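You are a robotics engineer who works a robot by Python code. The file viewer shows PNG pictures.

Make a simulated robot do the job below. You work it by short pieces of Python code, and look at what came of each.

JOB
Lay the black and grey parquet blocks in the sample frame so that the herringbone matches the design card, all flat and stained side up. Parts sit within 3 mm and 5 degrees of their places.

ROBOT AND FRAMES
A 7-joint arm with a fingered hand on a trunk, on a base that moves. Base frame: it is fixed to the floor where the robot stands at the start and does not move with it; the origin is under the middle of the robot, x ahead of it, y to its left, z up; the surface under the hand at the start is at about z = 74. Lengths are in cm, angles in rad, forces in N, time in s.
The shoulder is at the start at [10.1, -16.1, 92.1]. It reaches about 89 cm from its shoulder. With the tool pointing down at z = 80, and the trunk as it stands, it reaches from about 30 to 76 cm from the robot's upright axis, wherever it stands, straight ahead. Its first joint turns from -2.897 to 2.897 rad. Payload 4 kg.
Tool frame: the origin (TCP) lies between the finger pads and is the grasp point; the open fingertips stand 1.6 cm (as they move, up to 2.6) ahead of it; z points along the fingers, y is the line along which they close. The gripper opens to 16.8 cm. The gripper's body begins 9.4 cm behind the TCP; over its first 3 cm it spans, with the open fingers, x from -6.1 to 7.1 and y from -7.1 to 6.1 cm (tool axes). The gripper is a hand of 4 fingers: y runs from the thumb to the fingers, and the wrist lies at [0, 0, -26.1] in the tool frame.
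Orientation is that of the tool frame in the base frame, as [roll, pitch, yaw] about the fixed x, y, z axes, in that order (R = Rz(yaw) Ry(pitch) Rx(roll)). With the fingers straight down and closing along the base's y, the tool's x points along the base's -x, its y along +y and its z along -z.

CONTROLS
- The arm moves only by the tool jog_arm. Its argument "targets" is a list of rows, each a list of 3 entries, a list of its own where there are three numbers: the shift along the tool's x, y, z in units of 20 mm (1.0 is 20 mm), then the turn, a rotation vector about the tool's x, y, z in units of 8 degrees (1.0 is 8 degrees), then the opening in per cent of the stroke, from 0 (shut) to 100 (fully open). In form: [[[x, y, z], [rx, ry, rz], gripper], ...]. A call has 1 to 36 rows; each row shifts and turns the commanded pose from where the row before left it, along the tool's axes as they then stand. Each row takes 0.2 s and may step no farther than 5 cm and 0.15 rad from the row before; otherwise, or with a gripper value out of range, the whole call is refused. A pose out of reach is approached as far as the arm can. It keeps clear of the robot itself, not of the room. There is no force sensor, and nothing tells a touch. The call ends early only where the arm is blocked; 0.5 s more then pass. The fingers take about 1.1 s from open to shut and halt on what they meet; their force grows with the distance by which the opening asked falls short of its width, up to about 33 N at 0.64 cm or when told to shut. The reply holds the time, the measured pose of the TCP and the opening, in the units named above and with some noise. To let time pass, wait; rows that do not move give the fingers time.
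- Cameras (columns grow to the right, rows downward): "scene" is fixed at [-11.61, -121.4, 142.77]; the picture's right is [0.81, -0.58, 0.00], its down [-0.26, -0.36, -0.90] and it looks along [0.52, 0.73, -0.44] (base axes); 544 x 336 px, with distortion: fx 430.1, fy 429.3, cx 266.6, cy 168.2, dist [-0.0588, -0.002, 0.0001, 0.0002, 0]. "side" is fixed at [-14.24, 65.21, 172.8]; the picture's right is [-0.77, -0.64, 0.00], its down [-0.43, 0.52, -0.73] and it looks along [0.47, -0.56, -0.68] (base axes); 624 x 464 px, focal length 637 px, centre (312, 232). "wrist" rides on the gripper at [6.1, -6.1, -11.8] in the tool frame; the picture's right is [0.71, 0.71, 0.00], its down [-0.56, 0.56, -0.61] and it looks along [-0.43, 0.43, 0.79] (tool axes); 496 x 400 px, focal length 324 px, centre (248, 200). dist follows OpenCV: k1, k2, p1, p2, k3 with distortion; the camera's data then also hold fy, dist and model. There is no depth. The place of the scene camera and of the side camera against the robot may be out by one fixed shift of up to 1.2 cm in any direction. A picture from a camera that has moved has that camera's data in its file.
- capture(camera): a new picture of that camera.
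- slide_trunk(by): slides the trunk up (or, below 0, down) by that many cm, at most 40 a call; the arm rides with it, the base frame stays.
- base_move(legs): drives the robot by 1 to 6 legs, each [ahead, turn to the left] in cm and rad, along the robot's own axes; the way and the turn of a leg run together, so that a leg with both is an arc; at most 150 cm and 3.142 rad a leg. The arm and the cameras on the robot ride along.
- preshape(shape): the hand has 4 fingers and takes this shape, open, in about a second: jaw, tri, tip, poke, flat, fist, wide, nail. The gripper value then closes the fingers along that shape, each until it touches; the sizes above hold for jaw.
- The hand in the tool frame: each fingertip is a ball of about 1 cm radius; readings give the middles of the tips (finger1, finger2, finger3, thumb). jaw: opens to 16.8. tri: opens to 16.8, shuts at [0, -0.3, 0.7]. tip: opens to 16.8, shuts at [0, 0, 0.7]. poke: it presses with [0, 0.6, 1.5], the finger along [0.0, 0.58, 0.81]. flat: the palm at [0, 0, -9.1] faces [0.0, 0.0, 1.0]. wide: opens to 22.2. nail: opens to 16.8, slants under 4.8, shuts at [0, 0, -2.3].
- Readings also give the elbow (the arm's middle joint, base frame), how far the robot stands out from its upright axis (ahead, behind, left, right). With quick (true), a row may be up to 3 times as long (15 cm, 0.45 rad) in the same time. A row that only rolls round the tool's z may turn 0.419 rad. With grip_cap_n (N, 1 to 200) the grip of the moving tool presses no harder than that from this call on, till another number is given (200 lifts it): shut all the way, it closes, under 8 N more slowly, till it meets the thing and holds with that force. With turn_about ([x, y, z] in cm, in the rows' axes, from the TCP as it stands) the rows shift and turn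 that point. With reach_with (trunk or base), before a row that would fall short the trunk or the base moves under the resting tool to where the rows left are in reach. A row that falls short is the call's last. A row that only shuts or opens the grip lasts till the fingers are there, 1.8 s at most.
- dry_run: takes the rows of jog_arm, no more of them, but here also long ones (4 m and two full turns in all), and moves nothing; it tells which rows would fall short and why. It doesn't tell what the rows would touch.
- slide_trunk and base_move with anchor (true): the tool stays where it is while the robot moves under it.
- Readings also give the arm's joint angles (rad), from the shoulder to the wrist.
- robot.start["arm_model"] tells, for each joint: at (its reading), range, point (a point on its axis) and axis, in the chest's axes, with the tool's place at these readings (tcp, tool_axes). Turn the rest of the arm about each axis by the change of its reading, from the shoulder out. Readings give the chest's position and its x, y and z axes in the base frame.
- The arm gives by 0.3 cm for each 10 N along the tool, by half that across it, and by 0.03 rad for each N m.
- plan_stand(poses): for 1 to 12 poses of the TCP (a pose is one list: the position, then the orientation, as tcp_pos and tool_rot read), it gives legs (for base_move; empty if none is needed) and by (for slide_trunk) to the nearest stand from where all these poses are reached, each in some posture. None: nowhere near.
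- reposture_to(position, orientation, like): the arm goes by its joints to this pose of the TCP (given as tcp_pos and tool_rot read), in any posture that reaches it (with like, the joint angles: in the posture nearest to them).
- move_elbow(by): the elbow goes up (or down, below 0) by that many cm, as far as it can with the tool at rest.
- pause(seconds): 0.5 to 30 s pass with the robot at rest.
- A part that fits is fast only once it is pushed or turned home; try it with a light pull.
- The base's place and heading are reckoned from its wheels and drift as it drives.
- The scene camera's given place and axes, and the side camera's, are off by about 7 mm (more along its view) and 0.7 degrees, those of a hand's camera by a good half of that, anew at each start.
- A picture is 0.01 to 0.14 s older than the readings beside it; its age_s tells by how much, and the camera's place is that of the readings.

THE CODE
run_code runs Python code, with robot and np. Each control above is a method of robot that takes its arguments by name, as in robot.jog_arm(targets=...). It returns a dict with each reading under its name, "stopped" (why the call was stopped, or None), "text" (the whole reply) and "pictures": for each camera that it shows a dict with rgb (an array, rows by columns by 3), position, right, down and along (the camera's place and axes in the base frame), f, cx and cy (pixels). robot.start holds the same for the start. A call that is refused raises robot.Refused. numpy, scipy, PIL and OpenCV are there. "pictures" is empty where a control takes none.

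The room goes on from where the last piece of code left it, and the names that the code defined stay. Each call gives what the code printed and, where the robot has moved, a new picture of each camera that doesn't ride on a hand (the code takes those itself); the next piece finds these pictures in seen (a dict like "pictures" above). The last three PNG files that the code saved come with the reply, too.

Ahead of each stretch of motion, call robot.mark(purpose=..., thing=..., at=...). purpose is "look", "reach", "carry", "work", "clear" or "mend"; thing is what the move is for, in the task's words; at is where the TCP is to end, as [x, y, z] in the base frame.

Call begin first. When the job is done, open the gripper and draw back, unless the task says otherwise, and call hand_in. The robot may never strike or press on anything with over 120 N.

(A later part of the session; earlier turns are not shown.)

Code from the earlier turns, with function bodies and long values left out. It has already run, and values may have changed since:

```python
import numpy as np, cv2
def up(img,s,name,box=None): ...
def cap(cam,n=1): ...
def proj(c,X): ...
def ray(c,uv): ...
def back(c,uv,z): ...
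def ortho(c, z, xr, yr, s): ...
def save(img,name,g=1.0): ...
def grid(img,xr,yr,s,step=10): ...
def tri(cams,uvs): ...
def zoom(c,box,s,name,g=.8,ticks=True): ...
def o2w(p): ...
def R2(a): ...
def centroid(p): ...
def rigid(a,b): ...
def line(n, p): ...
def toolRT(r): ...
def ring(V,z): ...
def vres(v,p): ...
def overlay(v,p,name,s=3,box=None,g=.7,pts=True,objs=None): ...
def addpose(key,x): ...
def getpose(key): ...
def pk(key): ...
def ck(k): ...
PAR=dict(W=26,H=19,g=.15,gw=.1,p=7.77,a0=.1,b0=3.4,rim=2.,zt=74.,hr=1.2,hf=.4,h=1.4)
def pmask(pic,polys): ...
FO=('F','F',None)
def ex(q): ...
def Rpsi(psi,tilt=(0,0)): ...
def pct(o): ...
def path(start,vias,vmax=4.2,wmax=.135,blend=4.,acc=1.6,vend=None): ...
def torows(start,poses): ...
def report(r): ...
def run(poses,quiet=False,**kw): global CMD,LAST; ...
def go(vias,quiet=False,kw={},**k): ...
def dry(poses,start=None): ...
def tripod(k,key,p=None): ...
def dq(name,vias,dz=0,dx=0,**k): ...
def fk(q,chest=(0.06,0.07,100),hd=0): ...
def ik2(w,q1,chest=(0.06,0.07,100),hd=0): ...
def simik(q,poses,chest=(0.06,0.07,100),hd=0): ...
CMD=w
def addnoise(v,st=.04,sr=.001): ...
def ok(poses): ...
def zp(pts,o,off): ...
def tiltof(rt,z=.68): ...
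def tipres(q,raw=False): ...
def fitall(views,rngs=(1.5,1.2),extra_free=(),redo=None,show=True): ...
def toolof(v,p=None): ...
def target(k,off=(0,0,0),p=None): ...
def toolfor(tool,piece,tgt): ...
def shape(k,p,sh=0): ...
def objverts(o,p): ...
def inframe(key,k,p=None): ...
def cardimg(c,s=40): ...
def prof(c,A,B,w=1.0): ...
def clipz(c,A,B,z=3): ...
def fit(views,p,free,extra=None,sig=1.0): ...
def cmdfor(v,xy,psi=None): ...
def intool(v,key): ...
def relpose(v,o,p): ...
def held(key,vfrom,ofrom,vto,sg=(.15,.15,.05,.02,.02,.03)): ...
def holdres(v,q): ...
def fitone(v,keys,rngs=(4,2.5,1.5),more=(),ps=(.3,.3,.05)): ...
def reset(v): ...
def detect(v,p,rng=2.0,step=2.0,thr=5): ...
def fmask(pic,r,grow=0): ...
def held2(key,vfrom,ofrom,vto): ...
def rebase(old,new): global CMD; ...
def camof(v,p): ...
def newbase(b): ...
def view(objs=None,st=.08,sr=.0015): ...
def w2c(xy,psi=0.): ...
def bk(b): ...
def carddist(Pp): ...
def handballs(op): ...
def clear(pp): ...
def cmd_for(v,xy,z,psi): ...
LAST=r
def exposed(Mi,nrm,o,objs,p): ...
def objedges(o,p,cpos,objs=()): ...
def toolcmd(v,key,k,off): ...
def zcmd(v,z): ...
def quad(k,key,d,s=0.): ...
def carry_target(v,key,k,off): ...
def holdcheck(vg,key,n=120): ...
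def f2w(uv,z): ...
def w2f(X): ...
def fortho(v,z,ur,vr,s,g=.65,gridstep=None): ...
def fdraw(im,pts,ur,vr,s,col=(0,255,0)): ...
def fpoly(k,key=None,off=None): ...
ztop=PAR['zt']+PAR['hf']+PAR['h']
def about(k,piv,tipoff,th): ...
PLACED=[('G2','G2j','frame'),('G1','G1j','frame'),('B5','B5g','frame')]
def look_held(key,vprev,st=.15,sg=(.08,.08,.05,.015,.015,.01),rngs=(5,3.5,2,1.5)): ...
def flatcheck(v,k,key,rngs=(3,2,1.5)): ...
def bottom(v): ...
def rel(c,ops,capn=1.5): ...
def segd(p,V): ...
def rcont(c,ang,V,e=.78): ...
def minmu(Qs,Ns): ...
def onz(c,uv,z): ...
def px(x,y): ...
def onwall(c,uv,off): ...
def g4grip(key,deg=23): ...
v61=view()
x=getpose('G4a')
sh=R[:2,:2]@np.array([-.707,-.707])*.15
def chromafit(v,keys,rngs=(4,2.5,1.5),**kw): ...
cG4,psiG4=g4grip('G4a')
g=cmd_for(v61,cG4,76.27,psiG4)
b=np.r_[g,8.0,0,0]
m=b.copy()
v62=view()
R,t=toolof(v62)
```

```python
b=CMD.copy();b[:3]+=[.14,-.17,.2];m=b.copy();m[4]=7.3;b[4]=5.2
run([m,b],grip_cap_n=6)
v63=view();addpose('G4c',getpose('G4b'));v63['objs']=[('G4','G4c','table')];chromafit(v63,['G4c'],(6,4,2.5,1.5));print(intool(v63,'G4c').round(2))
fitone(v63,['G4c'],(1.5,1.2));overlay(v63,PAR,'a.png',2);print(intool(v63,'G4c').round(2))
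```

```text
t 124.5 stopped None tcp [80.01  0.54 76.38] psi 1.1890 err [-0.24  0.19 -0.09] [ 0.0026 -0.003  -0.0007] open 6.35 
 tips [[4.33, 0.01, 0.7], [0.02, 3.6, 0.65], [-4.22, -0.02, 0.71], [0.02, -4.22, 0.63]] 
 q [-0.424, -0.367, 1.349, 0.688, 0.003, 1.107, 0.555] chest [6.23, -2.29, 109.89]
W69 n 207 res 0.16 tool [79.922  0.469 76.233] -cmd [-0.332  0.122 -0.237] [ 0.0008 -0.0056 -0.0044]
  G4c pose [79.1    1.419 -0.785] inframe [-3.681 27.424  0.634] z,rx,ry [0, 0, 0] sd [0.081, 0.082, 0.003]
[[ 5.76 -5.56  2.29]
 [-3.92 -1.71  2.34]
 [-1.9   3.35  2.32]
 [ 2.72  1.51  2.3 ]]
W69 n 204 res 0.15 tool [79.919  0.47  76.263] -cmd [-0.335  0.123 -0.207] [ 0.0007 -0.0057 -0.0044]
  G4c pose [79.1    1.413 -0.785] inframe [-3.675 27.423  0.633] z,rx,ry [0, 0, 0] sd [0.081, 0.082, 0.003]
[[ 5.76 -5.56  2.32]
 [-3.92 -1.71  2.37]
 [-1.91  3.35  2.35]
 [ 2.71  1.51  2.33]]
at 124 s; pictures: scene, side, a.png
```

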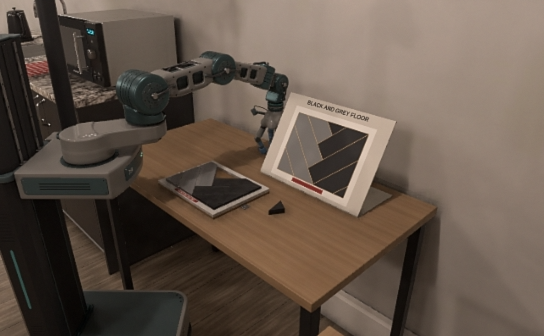

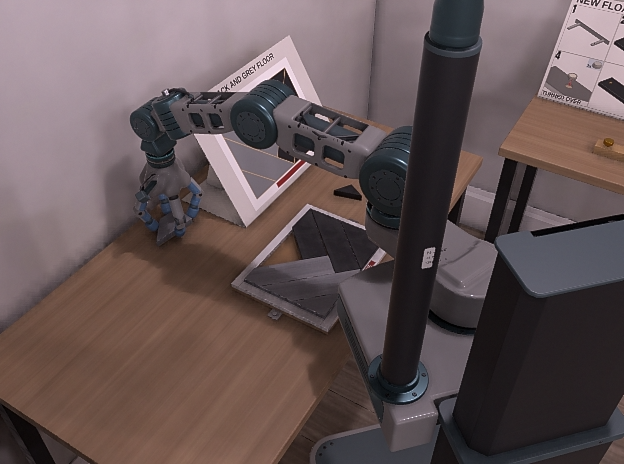

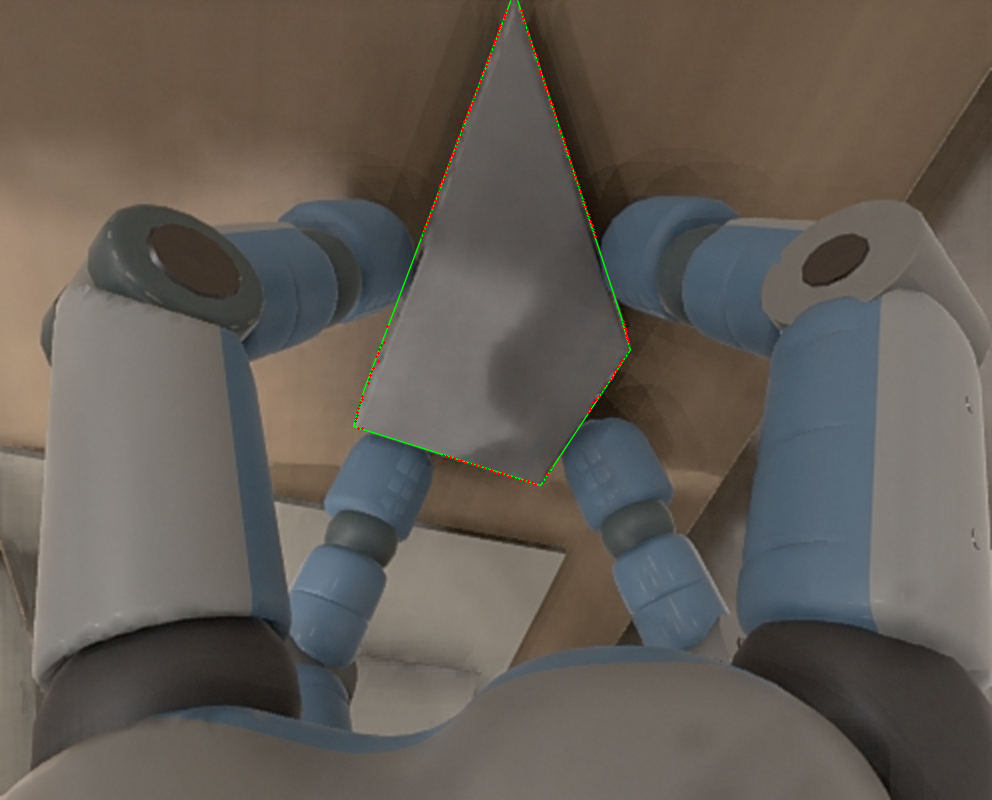

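```python
offG4=np.array([-.12,.32,0]);g=carry_target(v63,'G4c','G4',offG4);print(g)
a=CMD.copy();lift=a.copy();lift[2]=77.1;lift2=a.copy();lift2[:3]+=[-.3,.3,0];lift2[2]=78.4
p1=a.copy();p1[:3]=[77.5,2.6,80.4];pm=np.r_[66,2.6,80.8,1.0,a[4],0,0];p2=np.r_[g[:2],80.4,g[2],a[4],0,0];p3=p2.copy();p3[2]=79.3
pp=list(path(lift2,[p1,pm,p2,p3],vmax=3.6));clear([lift,lift2]+pp);assert ok([lift,lift2]+pp)
X=intool(v63,'G4c');dm=min(carddist(X@Rpsi(w[3]).T+w[:3]).min() for w in pp);print(len(pp),dm);assert dm>3
robot.mark(purpose='carry',thing='small grey block',at=[g[0],g[1],78.3])
run([lift,lift2])
vG4l=view([]);vG4l['objs']=[held('G4l',v63,v63['objs'][0],vG4l)];fitone(vG4l,['G4l'],(3,2,1.5));print(intool(vG4l,'G4l').round(2));overlay(vG4l,PAR,'b.png',2)
assert np.abs(intool(vG4l,'G4l')-intool(v63,'G4c')).max()<.3 and len(vG4l['det'])>150 and np.median(np.abs(vres(vG4l,PAR)))<.35 and abs(LAST['fingertips'][0][0])>4.0
run(pp)
v64=look_held('G4d',vG4l,st=.25,sg=(.03,.03,.02,.005,.005,.004),rngs=(8,5,3.5,2,1.5));overlay(v64,PAR,'a.png',2)
```

```text
[53.15172799 -7.44645814  0.55764763]
card clearance (np.float64(1.8), 0, [0.0, 0.0, -26.0, 6.2]) table back edge -0.5
11 7.029743558170693
t 125.3 stopped None tcp [80.01  0.77 78.39] psi 1.1910 err [ 0.06  0.12 -0.01] [ 0.0016 -0.004  -0.0027] open 6.3 
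 tips [[4.18, 0.03, 0.67], [-0.01, 3.52, 0.53], [-4.12, -0.11, 0.59], [0.07, -3.97, 0.66]] 
 q [-0.41, -0.389, 1.295, 0.724, 0.005, 1.124, 0.564] chest [6.23, -2.28, 109.89]
W70 n 200 res 0.13 tool [79.818  0.843 78.363] -cmd [-0.136  0.196 -0.037] [ 0.0003 -0.0038 -0.0026]
  G4l pose [79.022  1.803 -0.791] inframe [-4.073 27.406  0.628] z,rx,ry [2.13, -0.012, -0.009] sd [0.084, 0.084, 0.003]
   slip [ 0.02   0.014 -0.029 -0.012 -0.01   0.004]
[[ 5.79 -5.51  2.39]
 [-3.91 -1.7   2.3 ]
 [-1.92  3.36  2.24]
 [ 2.72  1.54  2.29]]
t 127.9 stopped None tcp [52.99 -7.36 79.19] psi 0.5560 err [-0.16  0.09 -0.11] [ 0.0046 -0.005   0.0017] open 6.29 
 tips [[4.18, 0.03, 0.67], [-0.01, 3.52, 0.53], [-4.12, -0.11, 0.59], [0.07, -3.97, 0.66]] 
 q [0.243, -1.19, 0.586, 2.114, -0.005, 0.447, 1.353] chest [6.26, -2.28, 109.82]
W71 n 326 res 0.13 tool [52.911 -7.474 79.16 ] -cmd [-0.241 -0.028 -0.14 ] [ 0.0064 -0.0047 -0.0002]
  G4d pose [52.823 -6.24  -1.425] inframe [-0.094  0.29  -0.006] z,rx,ry [2.931, -0.01, 0.004] sd [0.013, 0.018, 0.002]
   slip [-0.016  0.011  0.003  0.001  0.     0.001]
[[3.81, 19.75, 0.52], [11.13, 12.34, 0.63], [15.0, 16.16, 0.64], [11.5, 19.7, 0.59]]
at 128 s; pictures: scene, side, b.png, a.png
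```

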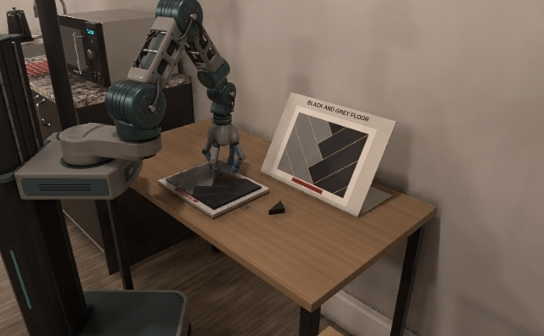

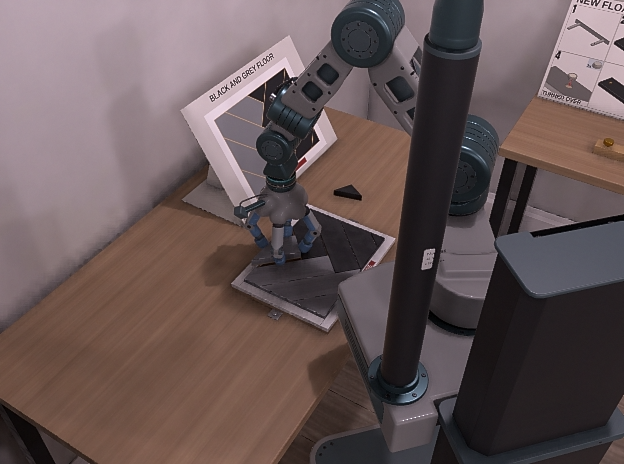

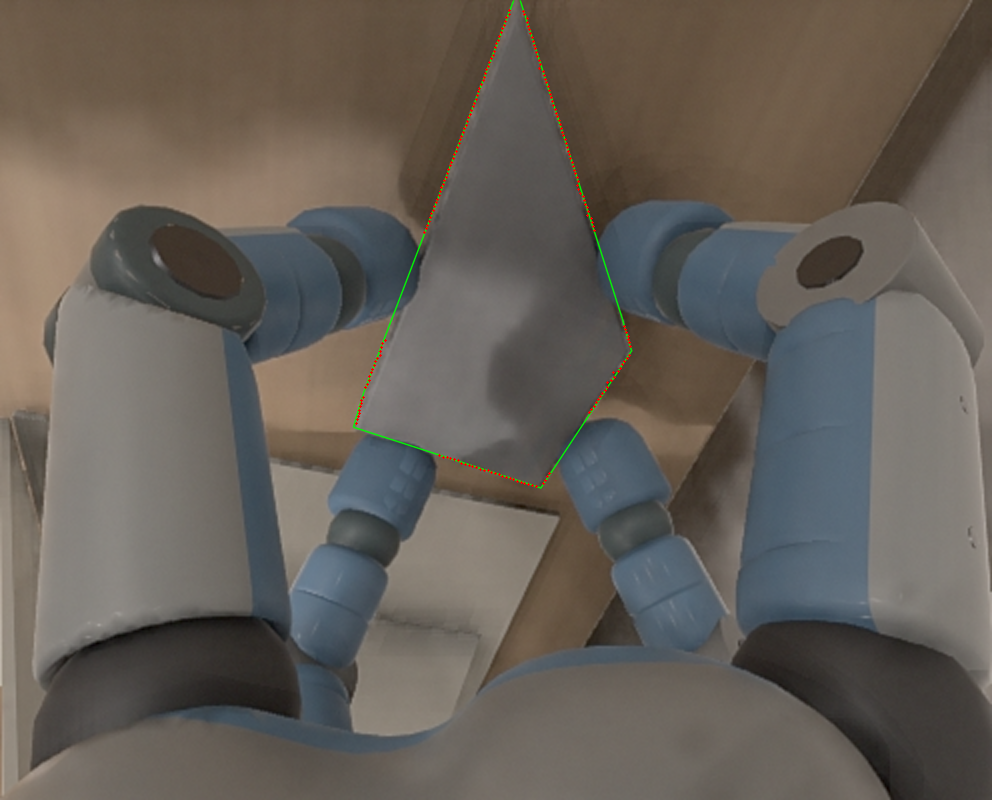

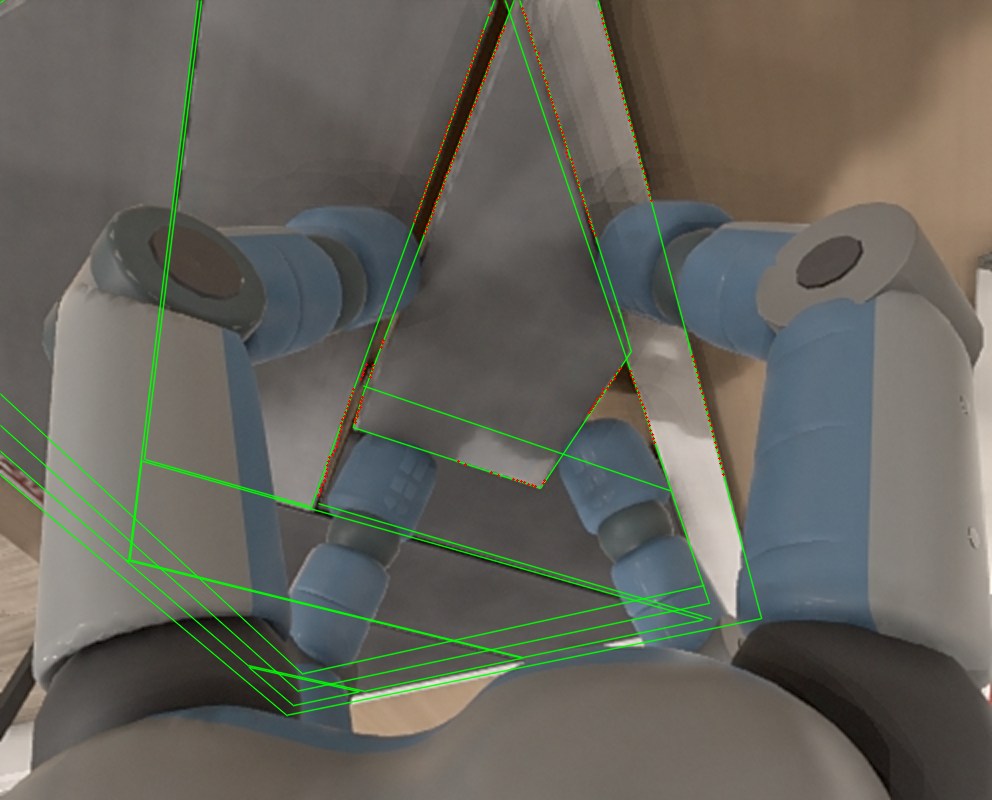

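```python
offG4=np.array([.07,-.23,0.]);g=toolcmd(v64,'G4d','G4',offG4);print(g,CMD)
a=CMD.copy();m1=a.copy();m1[2]=78.8;m2=a.copy();m2[2]=78.40;b=np.r_[g[:2],78.38,g[2],a[4],0,0]
run([m1,m2,m2+(b-m2)*.4,m2+(b-m2)*.75,b])
PLACED[-1]=('B2','B2k','frame');addpose('B2k',target('B2',np.array([.03,-.08,.002])))
v65=view(st=.15);v65['objs']=[FO,held('G4e',v64,v64['hold'][0],v65,(.03,.03,.02,.004,.004,.004))]+PLACED;fitone(v65,['G4e'],(5,3,2,1.5))
bottom(v65);overlay(v65,PAR,'a.png',2);zoom(v65['pic'],(120,0,390,330),3,'b.png',g=.7);
```

```text
[52.66974675 -7.6863583   0.56382931] [53.15172799 -7.44645814 79.3         0.55764763  5.2         0.          0.        ]
t 129.3 stopped None tcp [52.5  -7.38 78.36] psi 0.5680 err [-0.17  0.31 -0.02] [ 0.0056 -0.002  -0.0042] open 6.31 
 tips [[4.18, -0.02, 0.6], [0.01, 3.42, 0.59], [-4.12, -0.11, 0.59], [0.07, -3.97, 0.66]] 
 q [0.248, -1.196, 0.602, 2.128, -0.003, 0.417, 1.344] chest [6.26, -2.29, 109.82]
W72 n 103 res 0.16 tool [52.448 -7.427 78.414] -cmd [-0.222  0.259  0.034] [ 0.0045 -0.0038 -0.0047]
  G4e pose [52.361 -6.204 -1.414] inframe [-0.199 -0.161  0.004] z,rx,ry [2.186, -0.011, 0.002] sd [0.031, 0.151, 0.004]
   slip [ 0.004  0.014 -0.003 -0.     0.     0.   ]
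[[3.67, 19.24, -0.23], [11.07, 11.9, -0.12], [14.9, 15.77, -0.1], [11.37, 19.27, -0.15]]
at 129 s; pictures: scene, side, a.png, b.png
```

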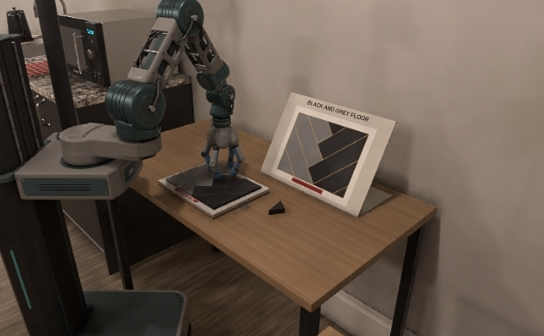

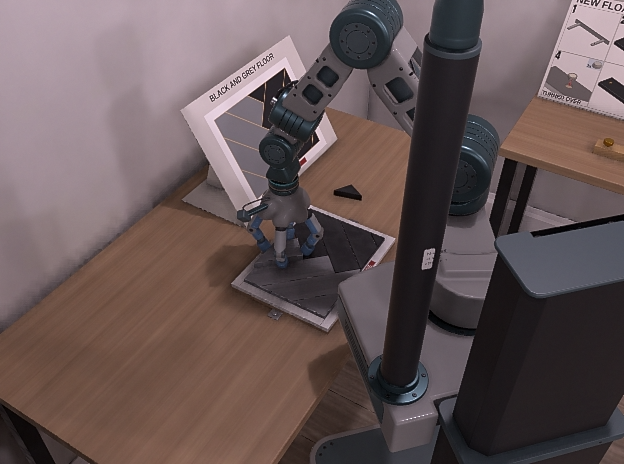

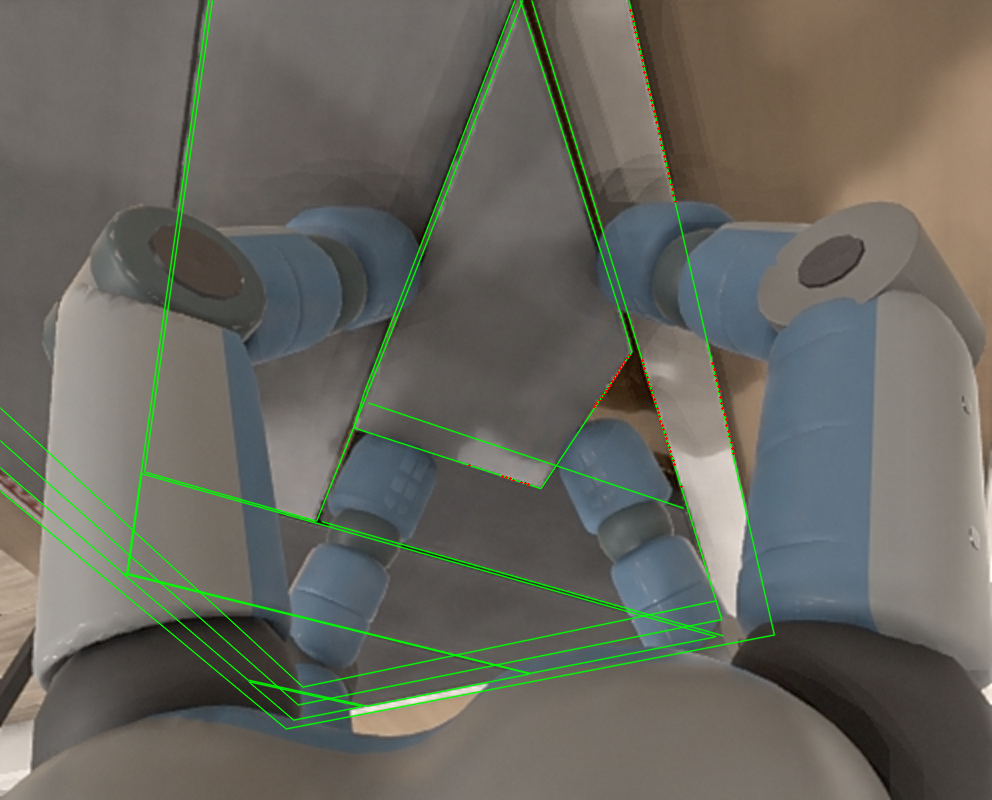

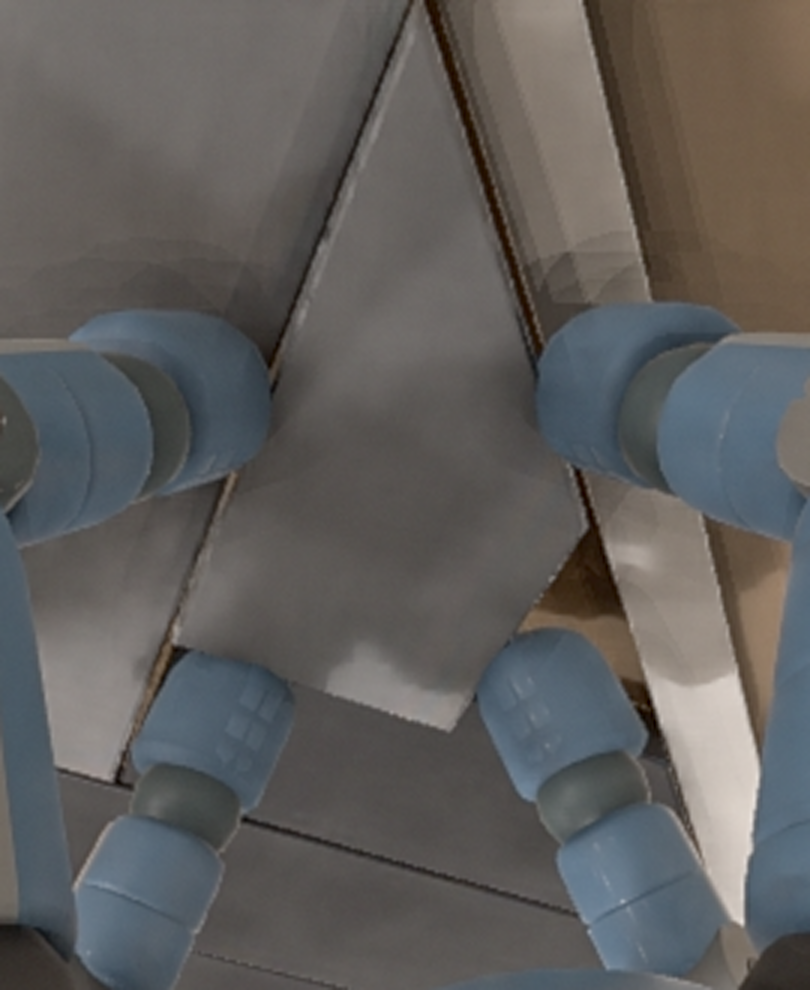

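```python
robot.mark(purpose='clear',thing='small grey block',at=list(CMD[:3]))
rel(CMD.copy(),[5.2,5.8,6.15,6.5,6.85,7.8])
v66=view(st=.15);addpose('G4f',target('G4',np.array([.05,-.08,0])));v66['objs']=[FO,('G4','G4f','frame')]+PLACED;fitone(v66,['G4f','B2k'],(4,2.5,1.5),ps=(.2,.2,.02))
print(fpoly('G4','G4f').round(2).tolist());overlay(v66,PAR,'a.png',2);zoom(v66['pic'],(120,0,390,330),3,'b.png',g=.7);
```

```text
t 131.0 stopped None tcp [52.47 -7.37 78.38] psi 0.5680 err [-0.2   0.32  0.  ] [ 0.0056 -0.004  -0.0042] open 7.69 
 tips [[4.79, 0.01, 0.66], [-0.01, 4.84, 0.73], [-4.81, -0.02, 0.68], [-0.08, -4.78, 0.74]] 
 q [0.246, -1.196, 0.602, 2.128, -0.005, 0.417, 1.344] chest [6.26, -2.29, 109.82]
W73 n 302 res 0.16 tool [52.441 -7.483 78.324] -cmd [-0.228  0.203 -0.056] [ 0.0051 -0.0047 -0.0035]
  G4f pose [52.374 -6.359 -1.425] inframe [-0.044 -0.172 -0.007] z,rx,ry [0, 0, 0] sd [0.122, 0.162, 0.008]
  B2k pose [ 51.769 -14.462  -1.417] inframe [ 0.056 -0.106  0.002] z,rx,ry [0, 0, 0] sd [0.171, 0.141, 0.02]
[[3.85, 19.3], [11.17, 11.88], [15.04, 15.7], [11.55, 19.25]]
at 131 s; pictures: scene, side, a.png, b.png
```

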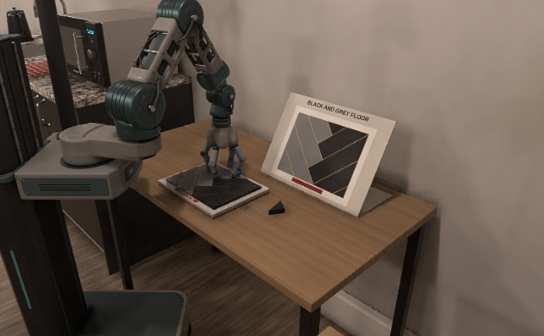

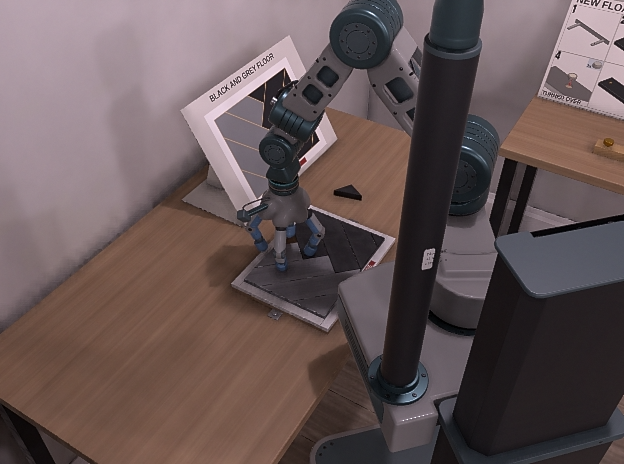

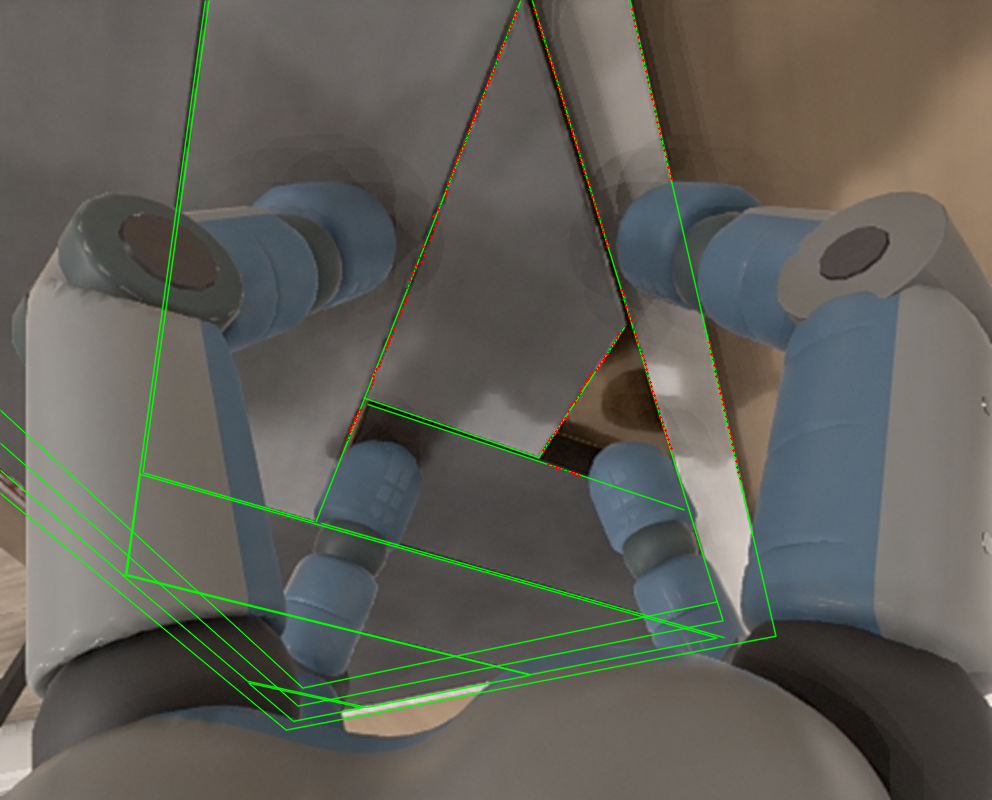

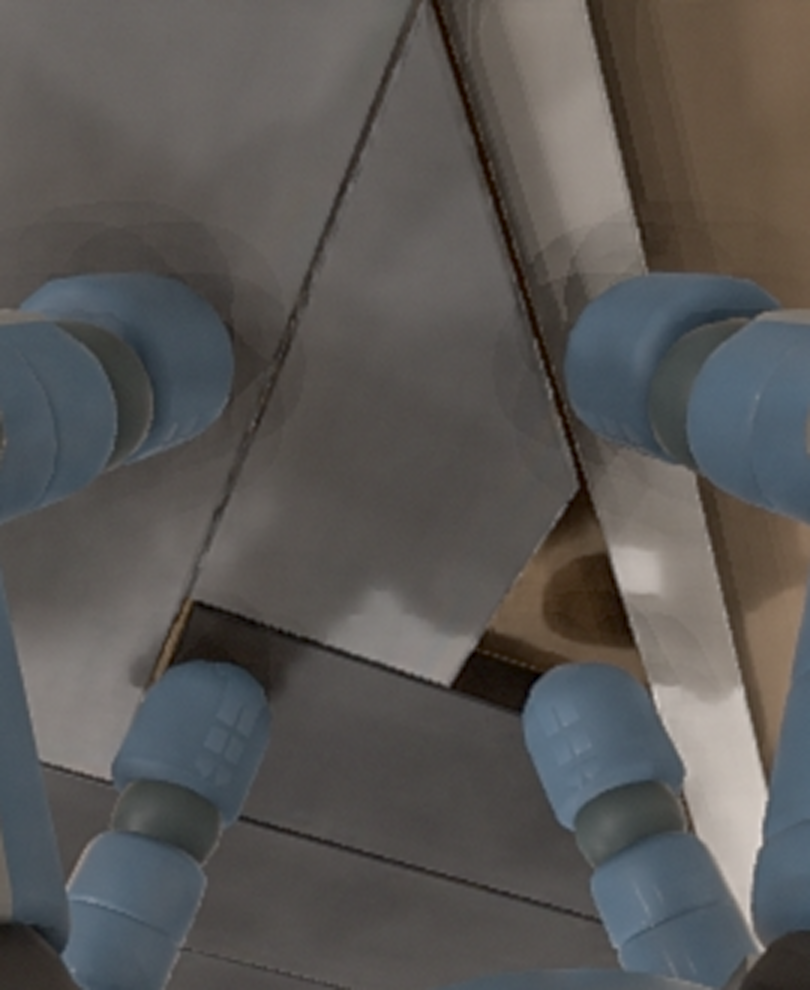

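```python
PLACED.append(('G4','G4f','frame'))
cB1,apx,rB1=tripod('B1','B1');psiB1=getpose('B1')[2]+np.pi/2;print(cB1,apx,rB1,psiB1)
g=w2c(cB1,psiB1);a=CMD.copy();p1=a.copy();p1[2]=82
p2=np.r_[(p1[:2]+g[:2])/2-[1,0],82.5,(p1[3]+g[2])/2,6.5,0,0];p3=np.r_[g[:2],80.5,g[2],6.0,0,0]
pp=list(path(a,[p1,p2,p3]));print(len(pp));clear(pp);b=np.r_[g[:2],76.2,g[2],5.6,0,0];assert ok(pp+[b])
robot.mark(purpose='reach',thing='small black triangle block',at=list(b[:3]))
run(pp,grip_cap_n=5)
v67=view();addpose('B1a',getpose('B1'));v67['objs']=[('B1','B1a','table')];fitone(v67,['B1a'],(10,6,4,2.5,1.5));overlay(v67,PAR,'a.png',2)
```

```text
[ 56.01996885 -34.80667418] -1.183192373739751 2.9347683329307195 1.9584002798500424
14
card clearance (np.float64(9.9), 12, [0.0, 4.2, 0.7, 1.2]) table back edge 27.1
t 134.4 stopped None tcp [ 56.02 -34.73  80.39] psi 1.9530 err [-0.16  0.07 -0.11] [0.0046 0.002  0.0038] open 5.95 
 tips [[3.92, 0.02, 0.71], [-0.01, 4.03, 0.69], [-4.03, 0.01, 0.71], [0.0, -4.04, 0.74]] 
 q [0.588, -0.869, 0.744, 1.717, 0.005, 0.684, -0.717] chest [6.23, -2.3, 109.82]
W74 n 150 res 0.16 tool [ 55.933 -34.736  80.43 ] -cmd [-0.243  0.068 -0.07 ] [ 0.0052  0.0006 -0.0007]
  B1a pose [ 55.713 -34.409   0.401] inframe [23.218 -2.78   1.82 ] z,rx,ry [0, 0, 0] sd [0.088, 0.084, 0.006]
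at 134 s; pictures: scene, side, a.png
```

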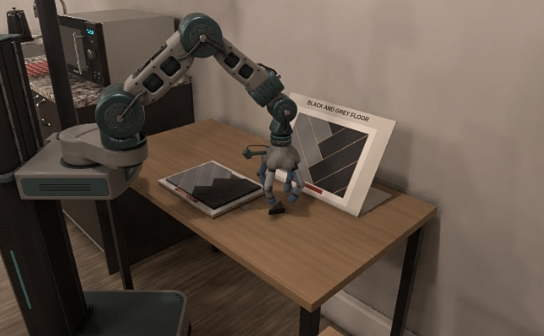

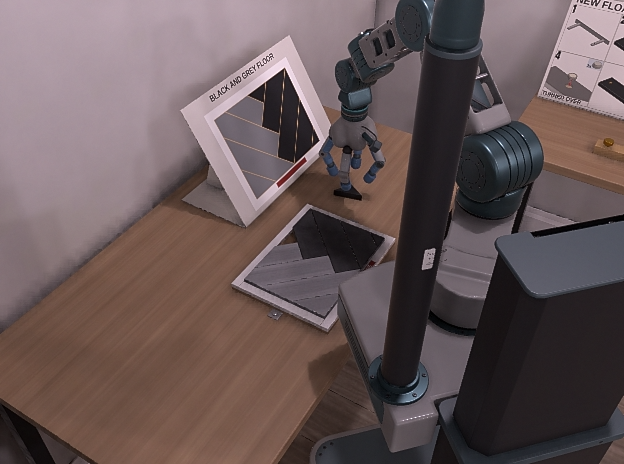

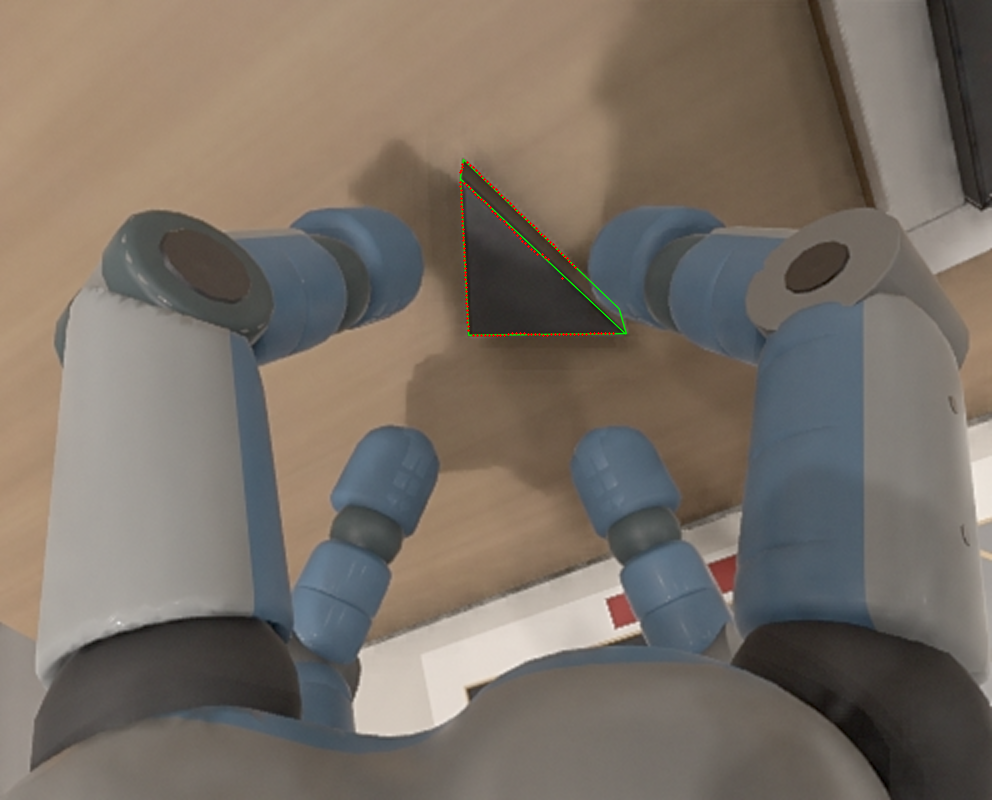

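```python
cB1,apx,rB1=tripod('B1','B1a');g=cmd_for(v67,cB1,76.3,PAR['B1a_a']+np.pi/2);g[2]=76.33;print(g)
b=np.r_[g,5.2,0,0];m=b.copy();m[2]=78.4;m[4]=5.6
go([m,b],vmax=2.2)
v68=view();addpose('B1b',getpose('B1a'));v68['objs']=[('B1','B1b','table')];fitone(v68,['B1b'],(6,4,2.5,1.5));overlay(v68,PAR,'a.png',2)
print(intool(v68,'B1b').round(2));R,t=toolof(v68);print(tripod('B1','B1b'),t)
```

```text
[ 56.3556635  -34.96084577  76.33         1.97099419]
t 135.6 stopped None tcp [ 56.14 -34.82  76.14] psi 1.9710 err [-0.22  0.14 -0.19] [ 0.0016  0.004  -0.    ] open 5.28 
 tips [[3.45, 0.02, 0.53], [0.04, 3.59, 0.64], [-3.5, -0.01, 0.59], [0.01, -3.64, 0.68]] 
 q [0.574, -0.845, 0.862, 1.686, -0.003, 0.597, -0.737] chest [6.25, -2.29, 109.83]
W75 n 164 res 0.19 tool [ 56.082 -34.821  76.185] -cmd [-0.274  0.139 -0.145] [ 0.0009  0.0066 -0.0012]
  B1b pose [ 55.648 -34.381   0.402] inframe [23.18  -2.841  1.821] z,rx,ry [0, 0, 0] sd [0.085, 0.082, 0.005]
[[ 1.89 -3.5   2.28]
 [-1.56 -0.04  2.26]
 [ 1.9   3.41  2.28]]
(array([ 56.04823763, -34.86420668]), np.float64(-1.1687395401556802), np.float64(2.9347683329307195)) [ 56.08163133 -34.82136945  76.184845  ]
at 136 s; pictures: scene, side, a.png
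```

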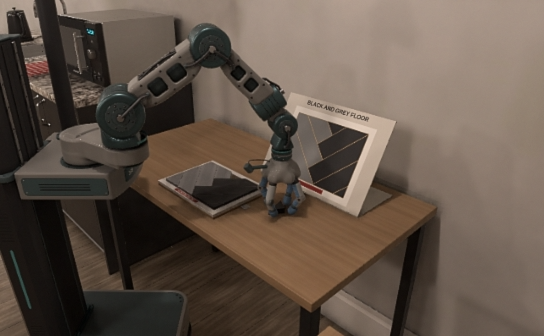

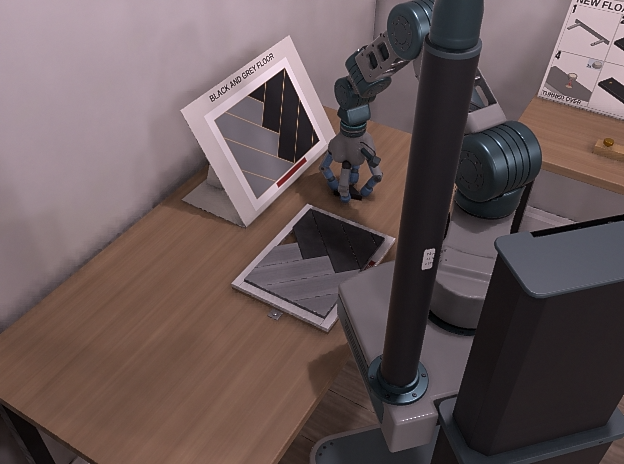

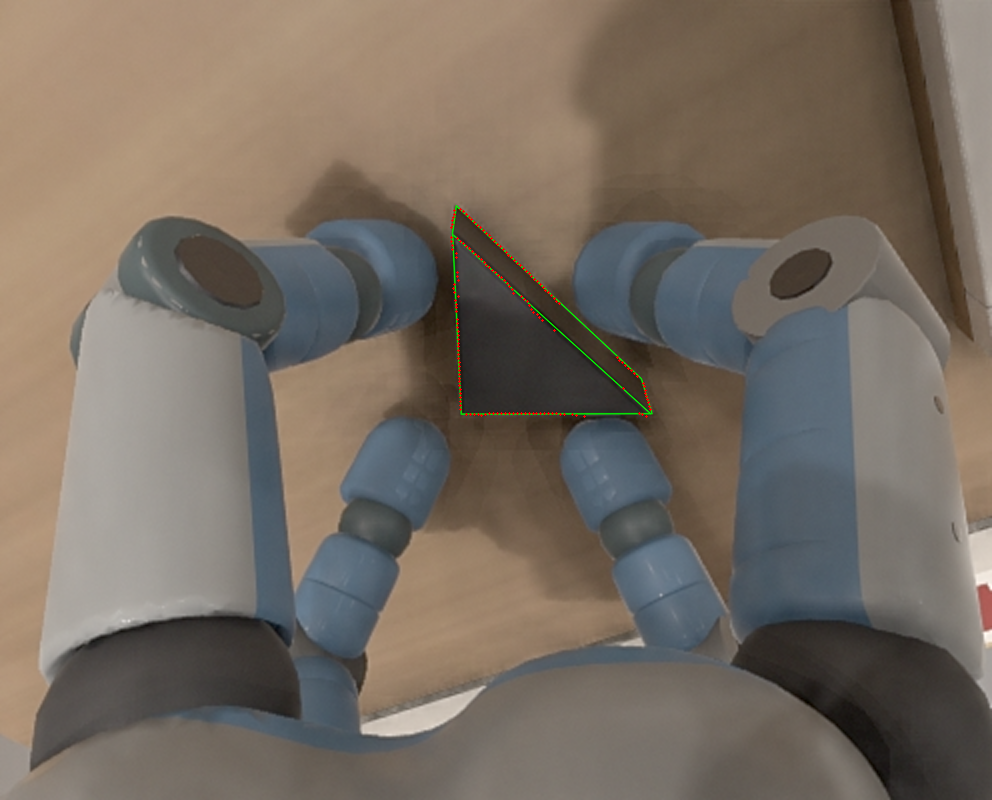

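```python
b=CMD.copy();b[2]+=.11;m=b.copy();m[4]=4.4;b[4]=2.6
run([m,b],grip_cap_n=5)
v69=view();addpose('B1c',getpose('B1b'));v69['objs']=[('B1','B1c','table')];fitone(v69,['B1c'],(6,4,2.5,1.5));overlay(v69,PAR,'a.png',2);print(intool(v69,'B1c').round(2))
```

```text
t 136.7 stopped None tcp [ 56.28 -34.87  76.33] psi 1.9710 err [-0.08  0.09 -0.11] [ 0.0016  0.004  -0.    ] open 3.75 
 tips [[2.95, 0.01, 0.55], [0.0, 2.81, 0.6], [-2.52, 0.01, 0.6], [-0.07, -2.66, 0.69]] 
 q [0.574, -0.845, 0.859, 1.688, -0.003, 0.599, -0.737] chest [6.25, -2.3, 109.82]
W76 n 116 res 0.23 tool [ 56.034 -34.832  76.211] -cmd [-0.322  0.129 -0.229] [ 0.0019  0.0057 -0.0014]
  B1c pose [ 55.601 -34.259   0.408] inframe [23.052 -2.868  1.827] z,rx,ry [0, 0, 0] sd [0.086, 0.082, 0.005]
[[ 1.99 -3.46  2.31]
 [-1.44  0.02  2.29]
 [ 2.04  3.46  2.3 ]]
at 137 s; pictures: scene, side, a.png
```

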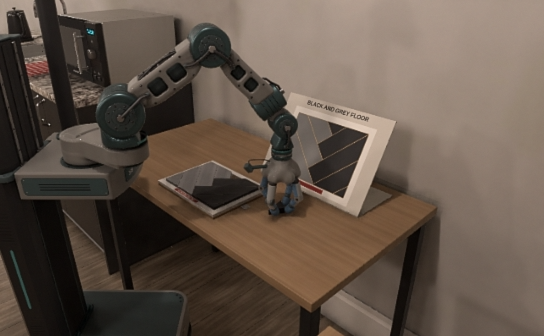

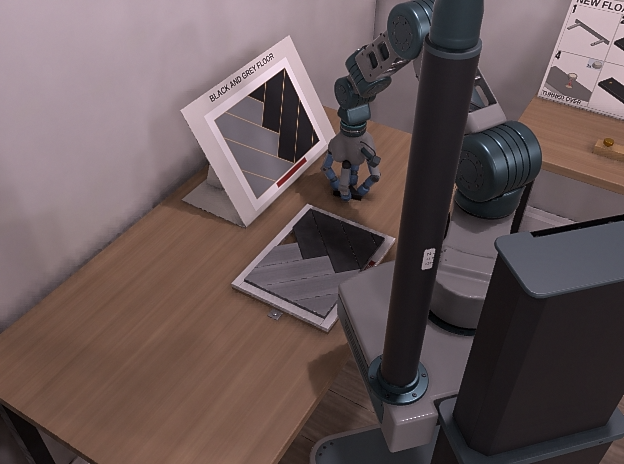

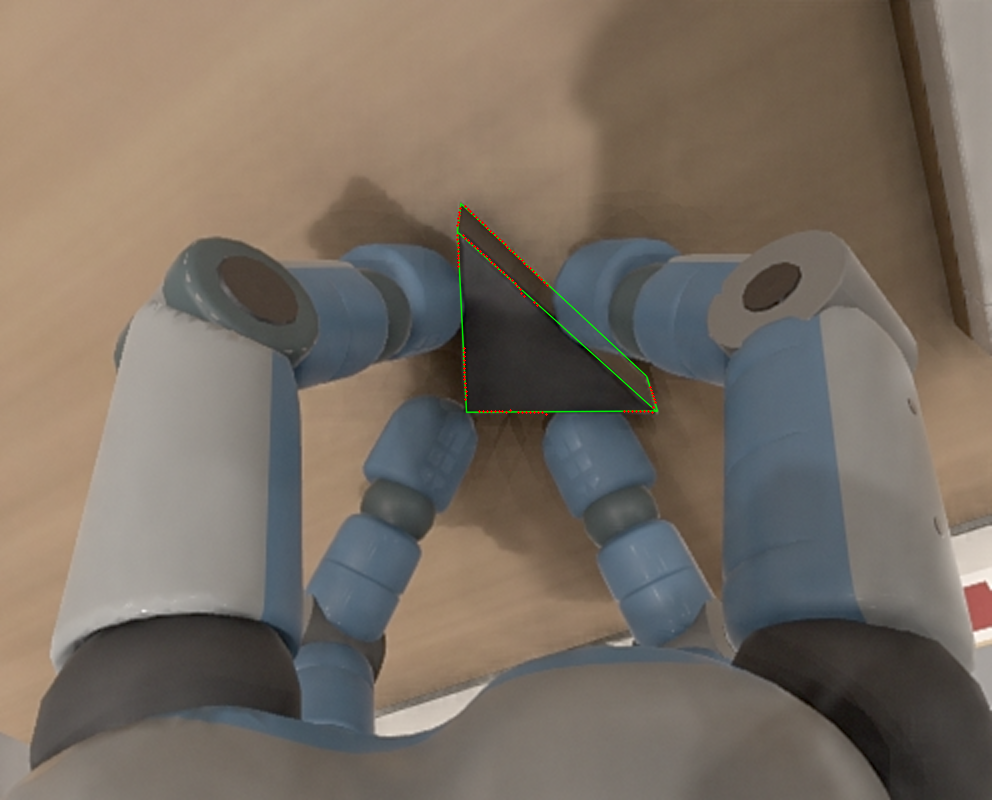

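```python
offB1=np.array([-.1,.25,0]);g=carry_target(v69,'B1c','B1',offB1);print(g)
a=CMD.copy();lift=a.copy();lift[2]=77.2;lift2=a.copy();lift2[2]=78.5
p1=a.copy();p1[2]=80.3;p1[3]-=.1;p2=np.r_[g[:2],80.4,g[2]+.05,a[4],0,0];p3=p2.copy();p3[2]=79.3;p3[3]=g[2]
pp=list(path(lift2,[p1,p2,p3],vmax=3.6));clear([lift,lift2]+pp);assert ok([lift,lift2]+pp)
robot.mark(purpose='carry',thing='small black triangle block',at=[g[0],g[1],78.3])
run([lift,lift2])
vB1l=view([]);vB1l['objs']=[held('B1l',v69,v69['objs'][0],vB1l)];fitone(vB1l,['B1l'],(3,2,1.5));print(intool(vB1l,'B1l').round(2));overlay(vB1l,PAR,'b.png',2)
assert np.abs(intool(vB1l,'B1l')-intool(v69,'B1c')).max()<.3 and len(vB1l['det'])>85 and np.median(np.abs(vres(vB1l,PAR)))<.35 and abs(LAST['fingertips'][0][0])>2.55
run(pp)
v70=look_held('B1d',vB1l,st=.25,sg=(.03,.03,.02,.005,.005,.006),rngs=(8,5,3.5,2,1.5));overlay(v70,PAR,'a.png',2)
```

```text
[ 54.70348128 -11.1684209    0.1437368 ]
card clearance (np.float64(8.4), 17, [5.9, 0.0, -4.7, 1.8]) table back edge 25.3
t 137.5 stopped None tcp [ 56.08 -34.75  78.63] psi 1.9710 err [-0.28  0.21  0.13] [ 0.0016  0.003  -0.    ] open 3.66 
 tips [[2.82, 0.03, 0.63], [0.02, 2.56, 0.59], [-2.29, -0.01, 0.52], [0.0, -2.42, 0.63]] 
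 q [0.578, -0.85, 0.796, 1.709, -0.003, 0.641, -0.735] chest [6.24, -2.29, 109.82]
W77 n 106 res 0.2 tool [ 56.166 -34.879  78.583] -cmd [-0.19   0.082  0.083] [-0.0012  0.0027 -0.0005]
  B1l pose [ 55.759 -34.311   0.405] inframe [23.128 -2.72   1.823] z,rx,ry [2.39, -0.01, -0.01] sd [0.088, 0.084, 0.005]
   slip [-0.011  0.016 -0.021 -0.002 -0.01   0.003]
[[ 1.98 -3.43  2.31]
 [-1.46  0.04  2.24]
 [ 2.01  3.48  2.29]]
t 141.2 stopped None tcp [ 54.42 -11.01  79.23] psi 0.1450 err [-0.28  0.16 -0.07] [ 0.0036 -0.005  -0.0013] open 3.63 
 tips [[2.82, 0.03, 0.63], [0.0, 2.53, 0.5], [-2.21, 0.05, 0.49], [0.0, -2.42, 0.63]] 
 q [0.258, -1.093, 0.609, 2.086, -0.003, 0.454, 1.649] chest [6.16, -2.27, 110.18]
W78 n 268 res 0.2 tool [ 54.336 -10.906  79.278] -cmd [-0.367  0.262 -0.022] [ 0.0021 -0.006  -0.0026]
  B1d pose [ 55.027 -10.668  -1.423] inframe [-0.353  0.141 -0.004] z,rx,ry [3.081, -0.006, 0.021] sd [0.017, 0.083, 0.005]
   slip [ 0.049  0.023 -0.002 -0.001  0.     0.002]
[[11.36, 19.56, 0.71], [14.8, 16.1, 0.79], [18.27, 19.54, 0.72]]
at 141 s; pictures: scene, side, b.png, a.png
```

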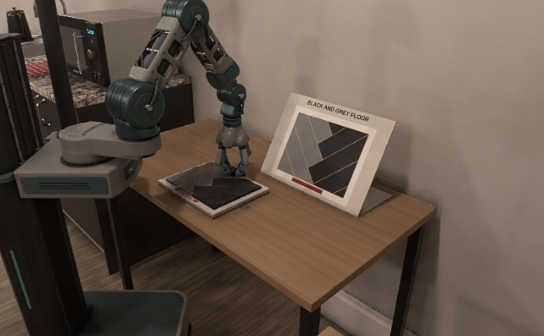

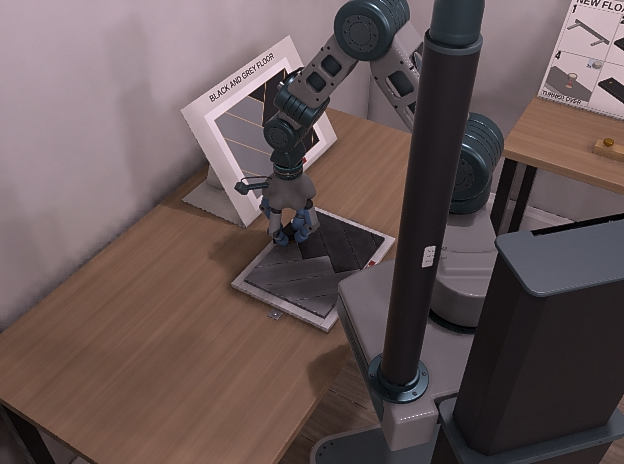

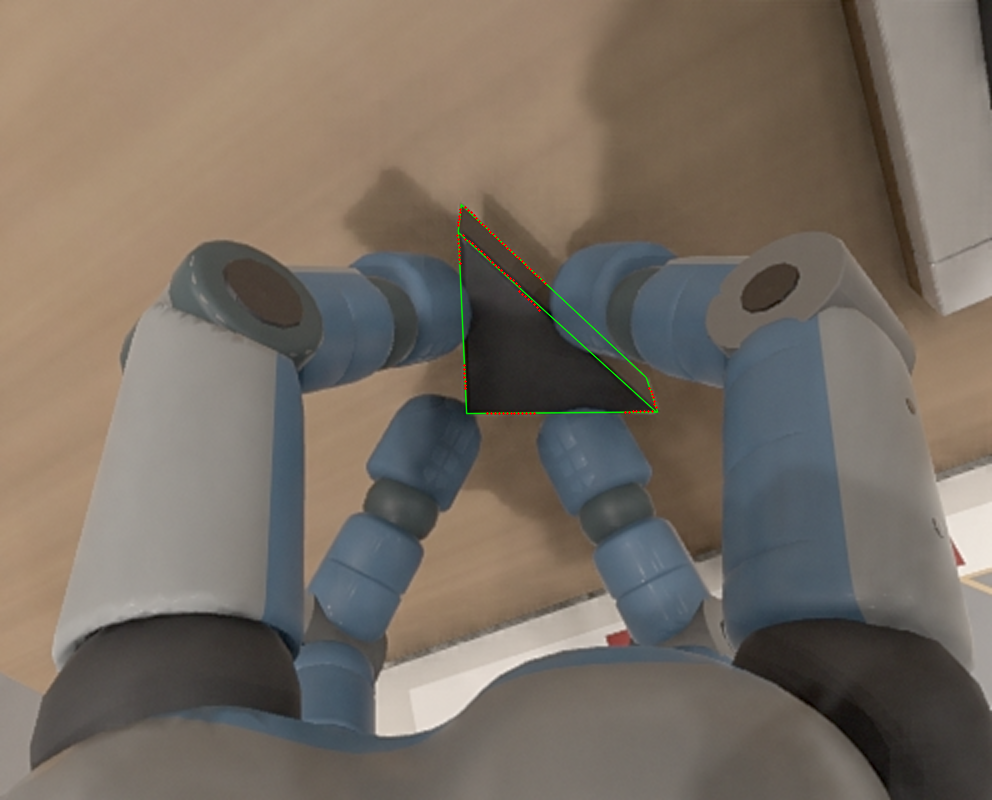

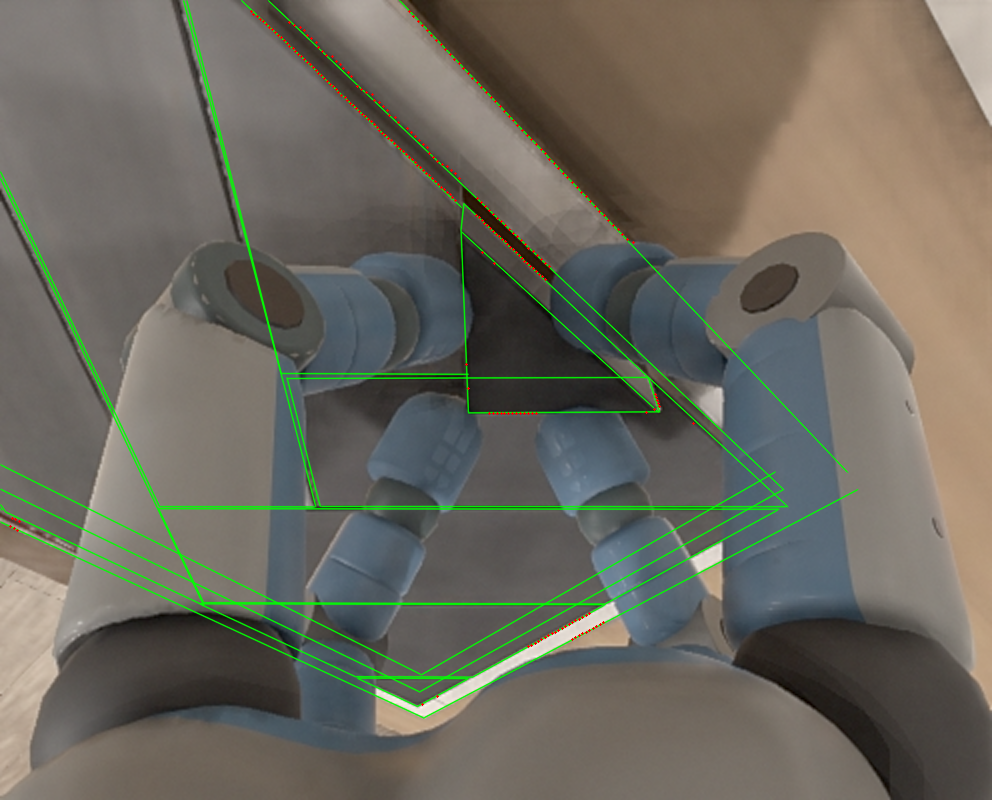

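```python
overlay(v70,PAR,'a.png',6,box=(190,60,350,230));zoom(v70['pic'],(190,60,350,230),6,'b.png',g=.55)
print(proj(camof(v70,PAR),f2w(fpoly('G4','G4f'),ztop)).round(1))
```

```text
[[ 84.1 -34.6]
 [140.4 187.2]
 [234.2 187.5]
 [231.2 103.7]]
at 141 s; pictures: a.png, b.png
```

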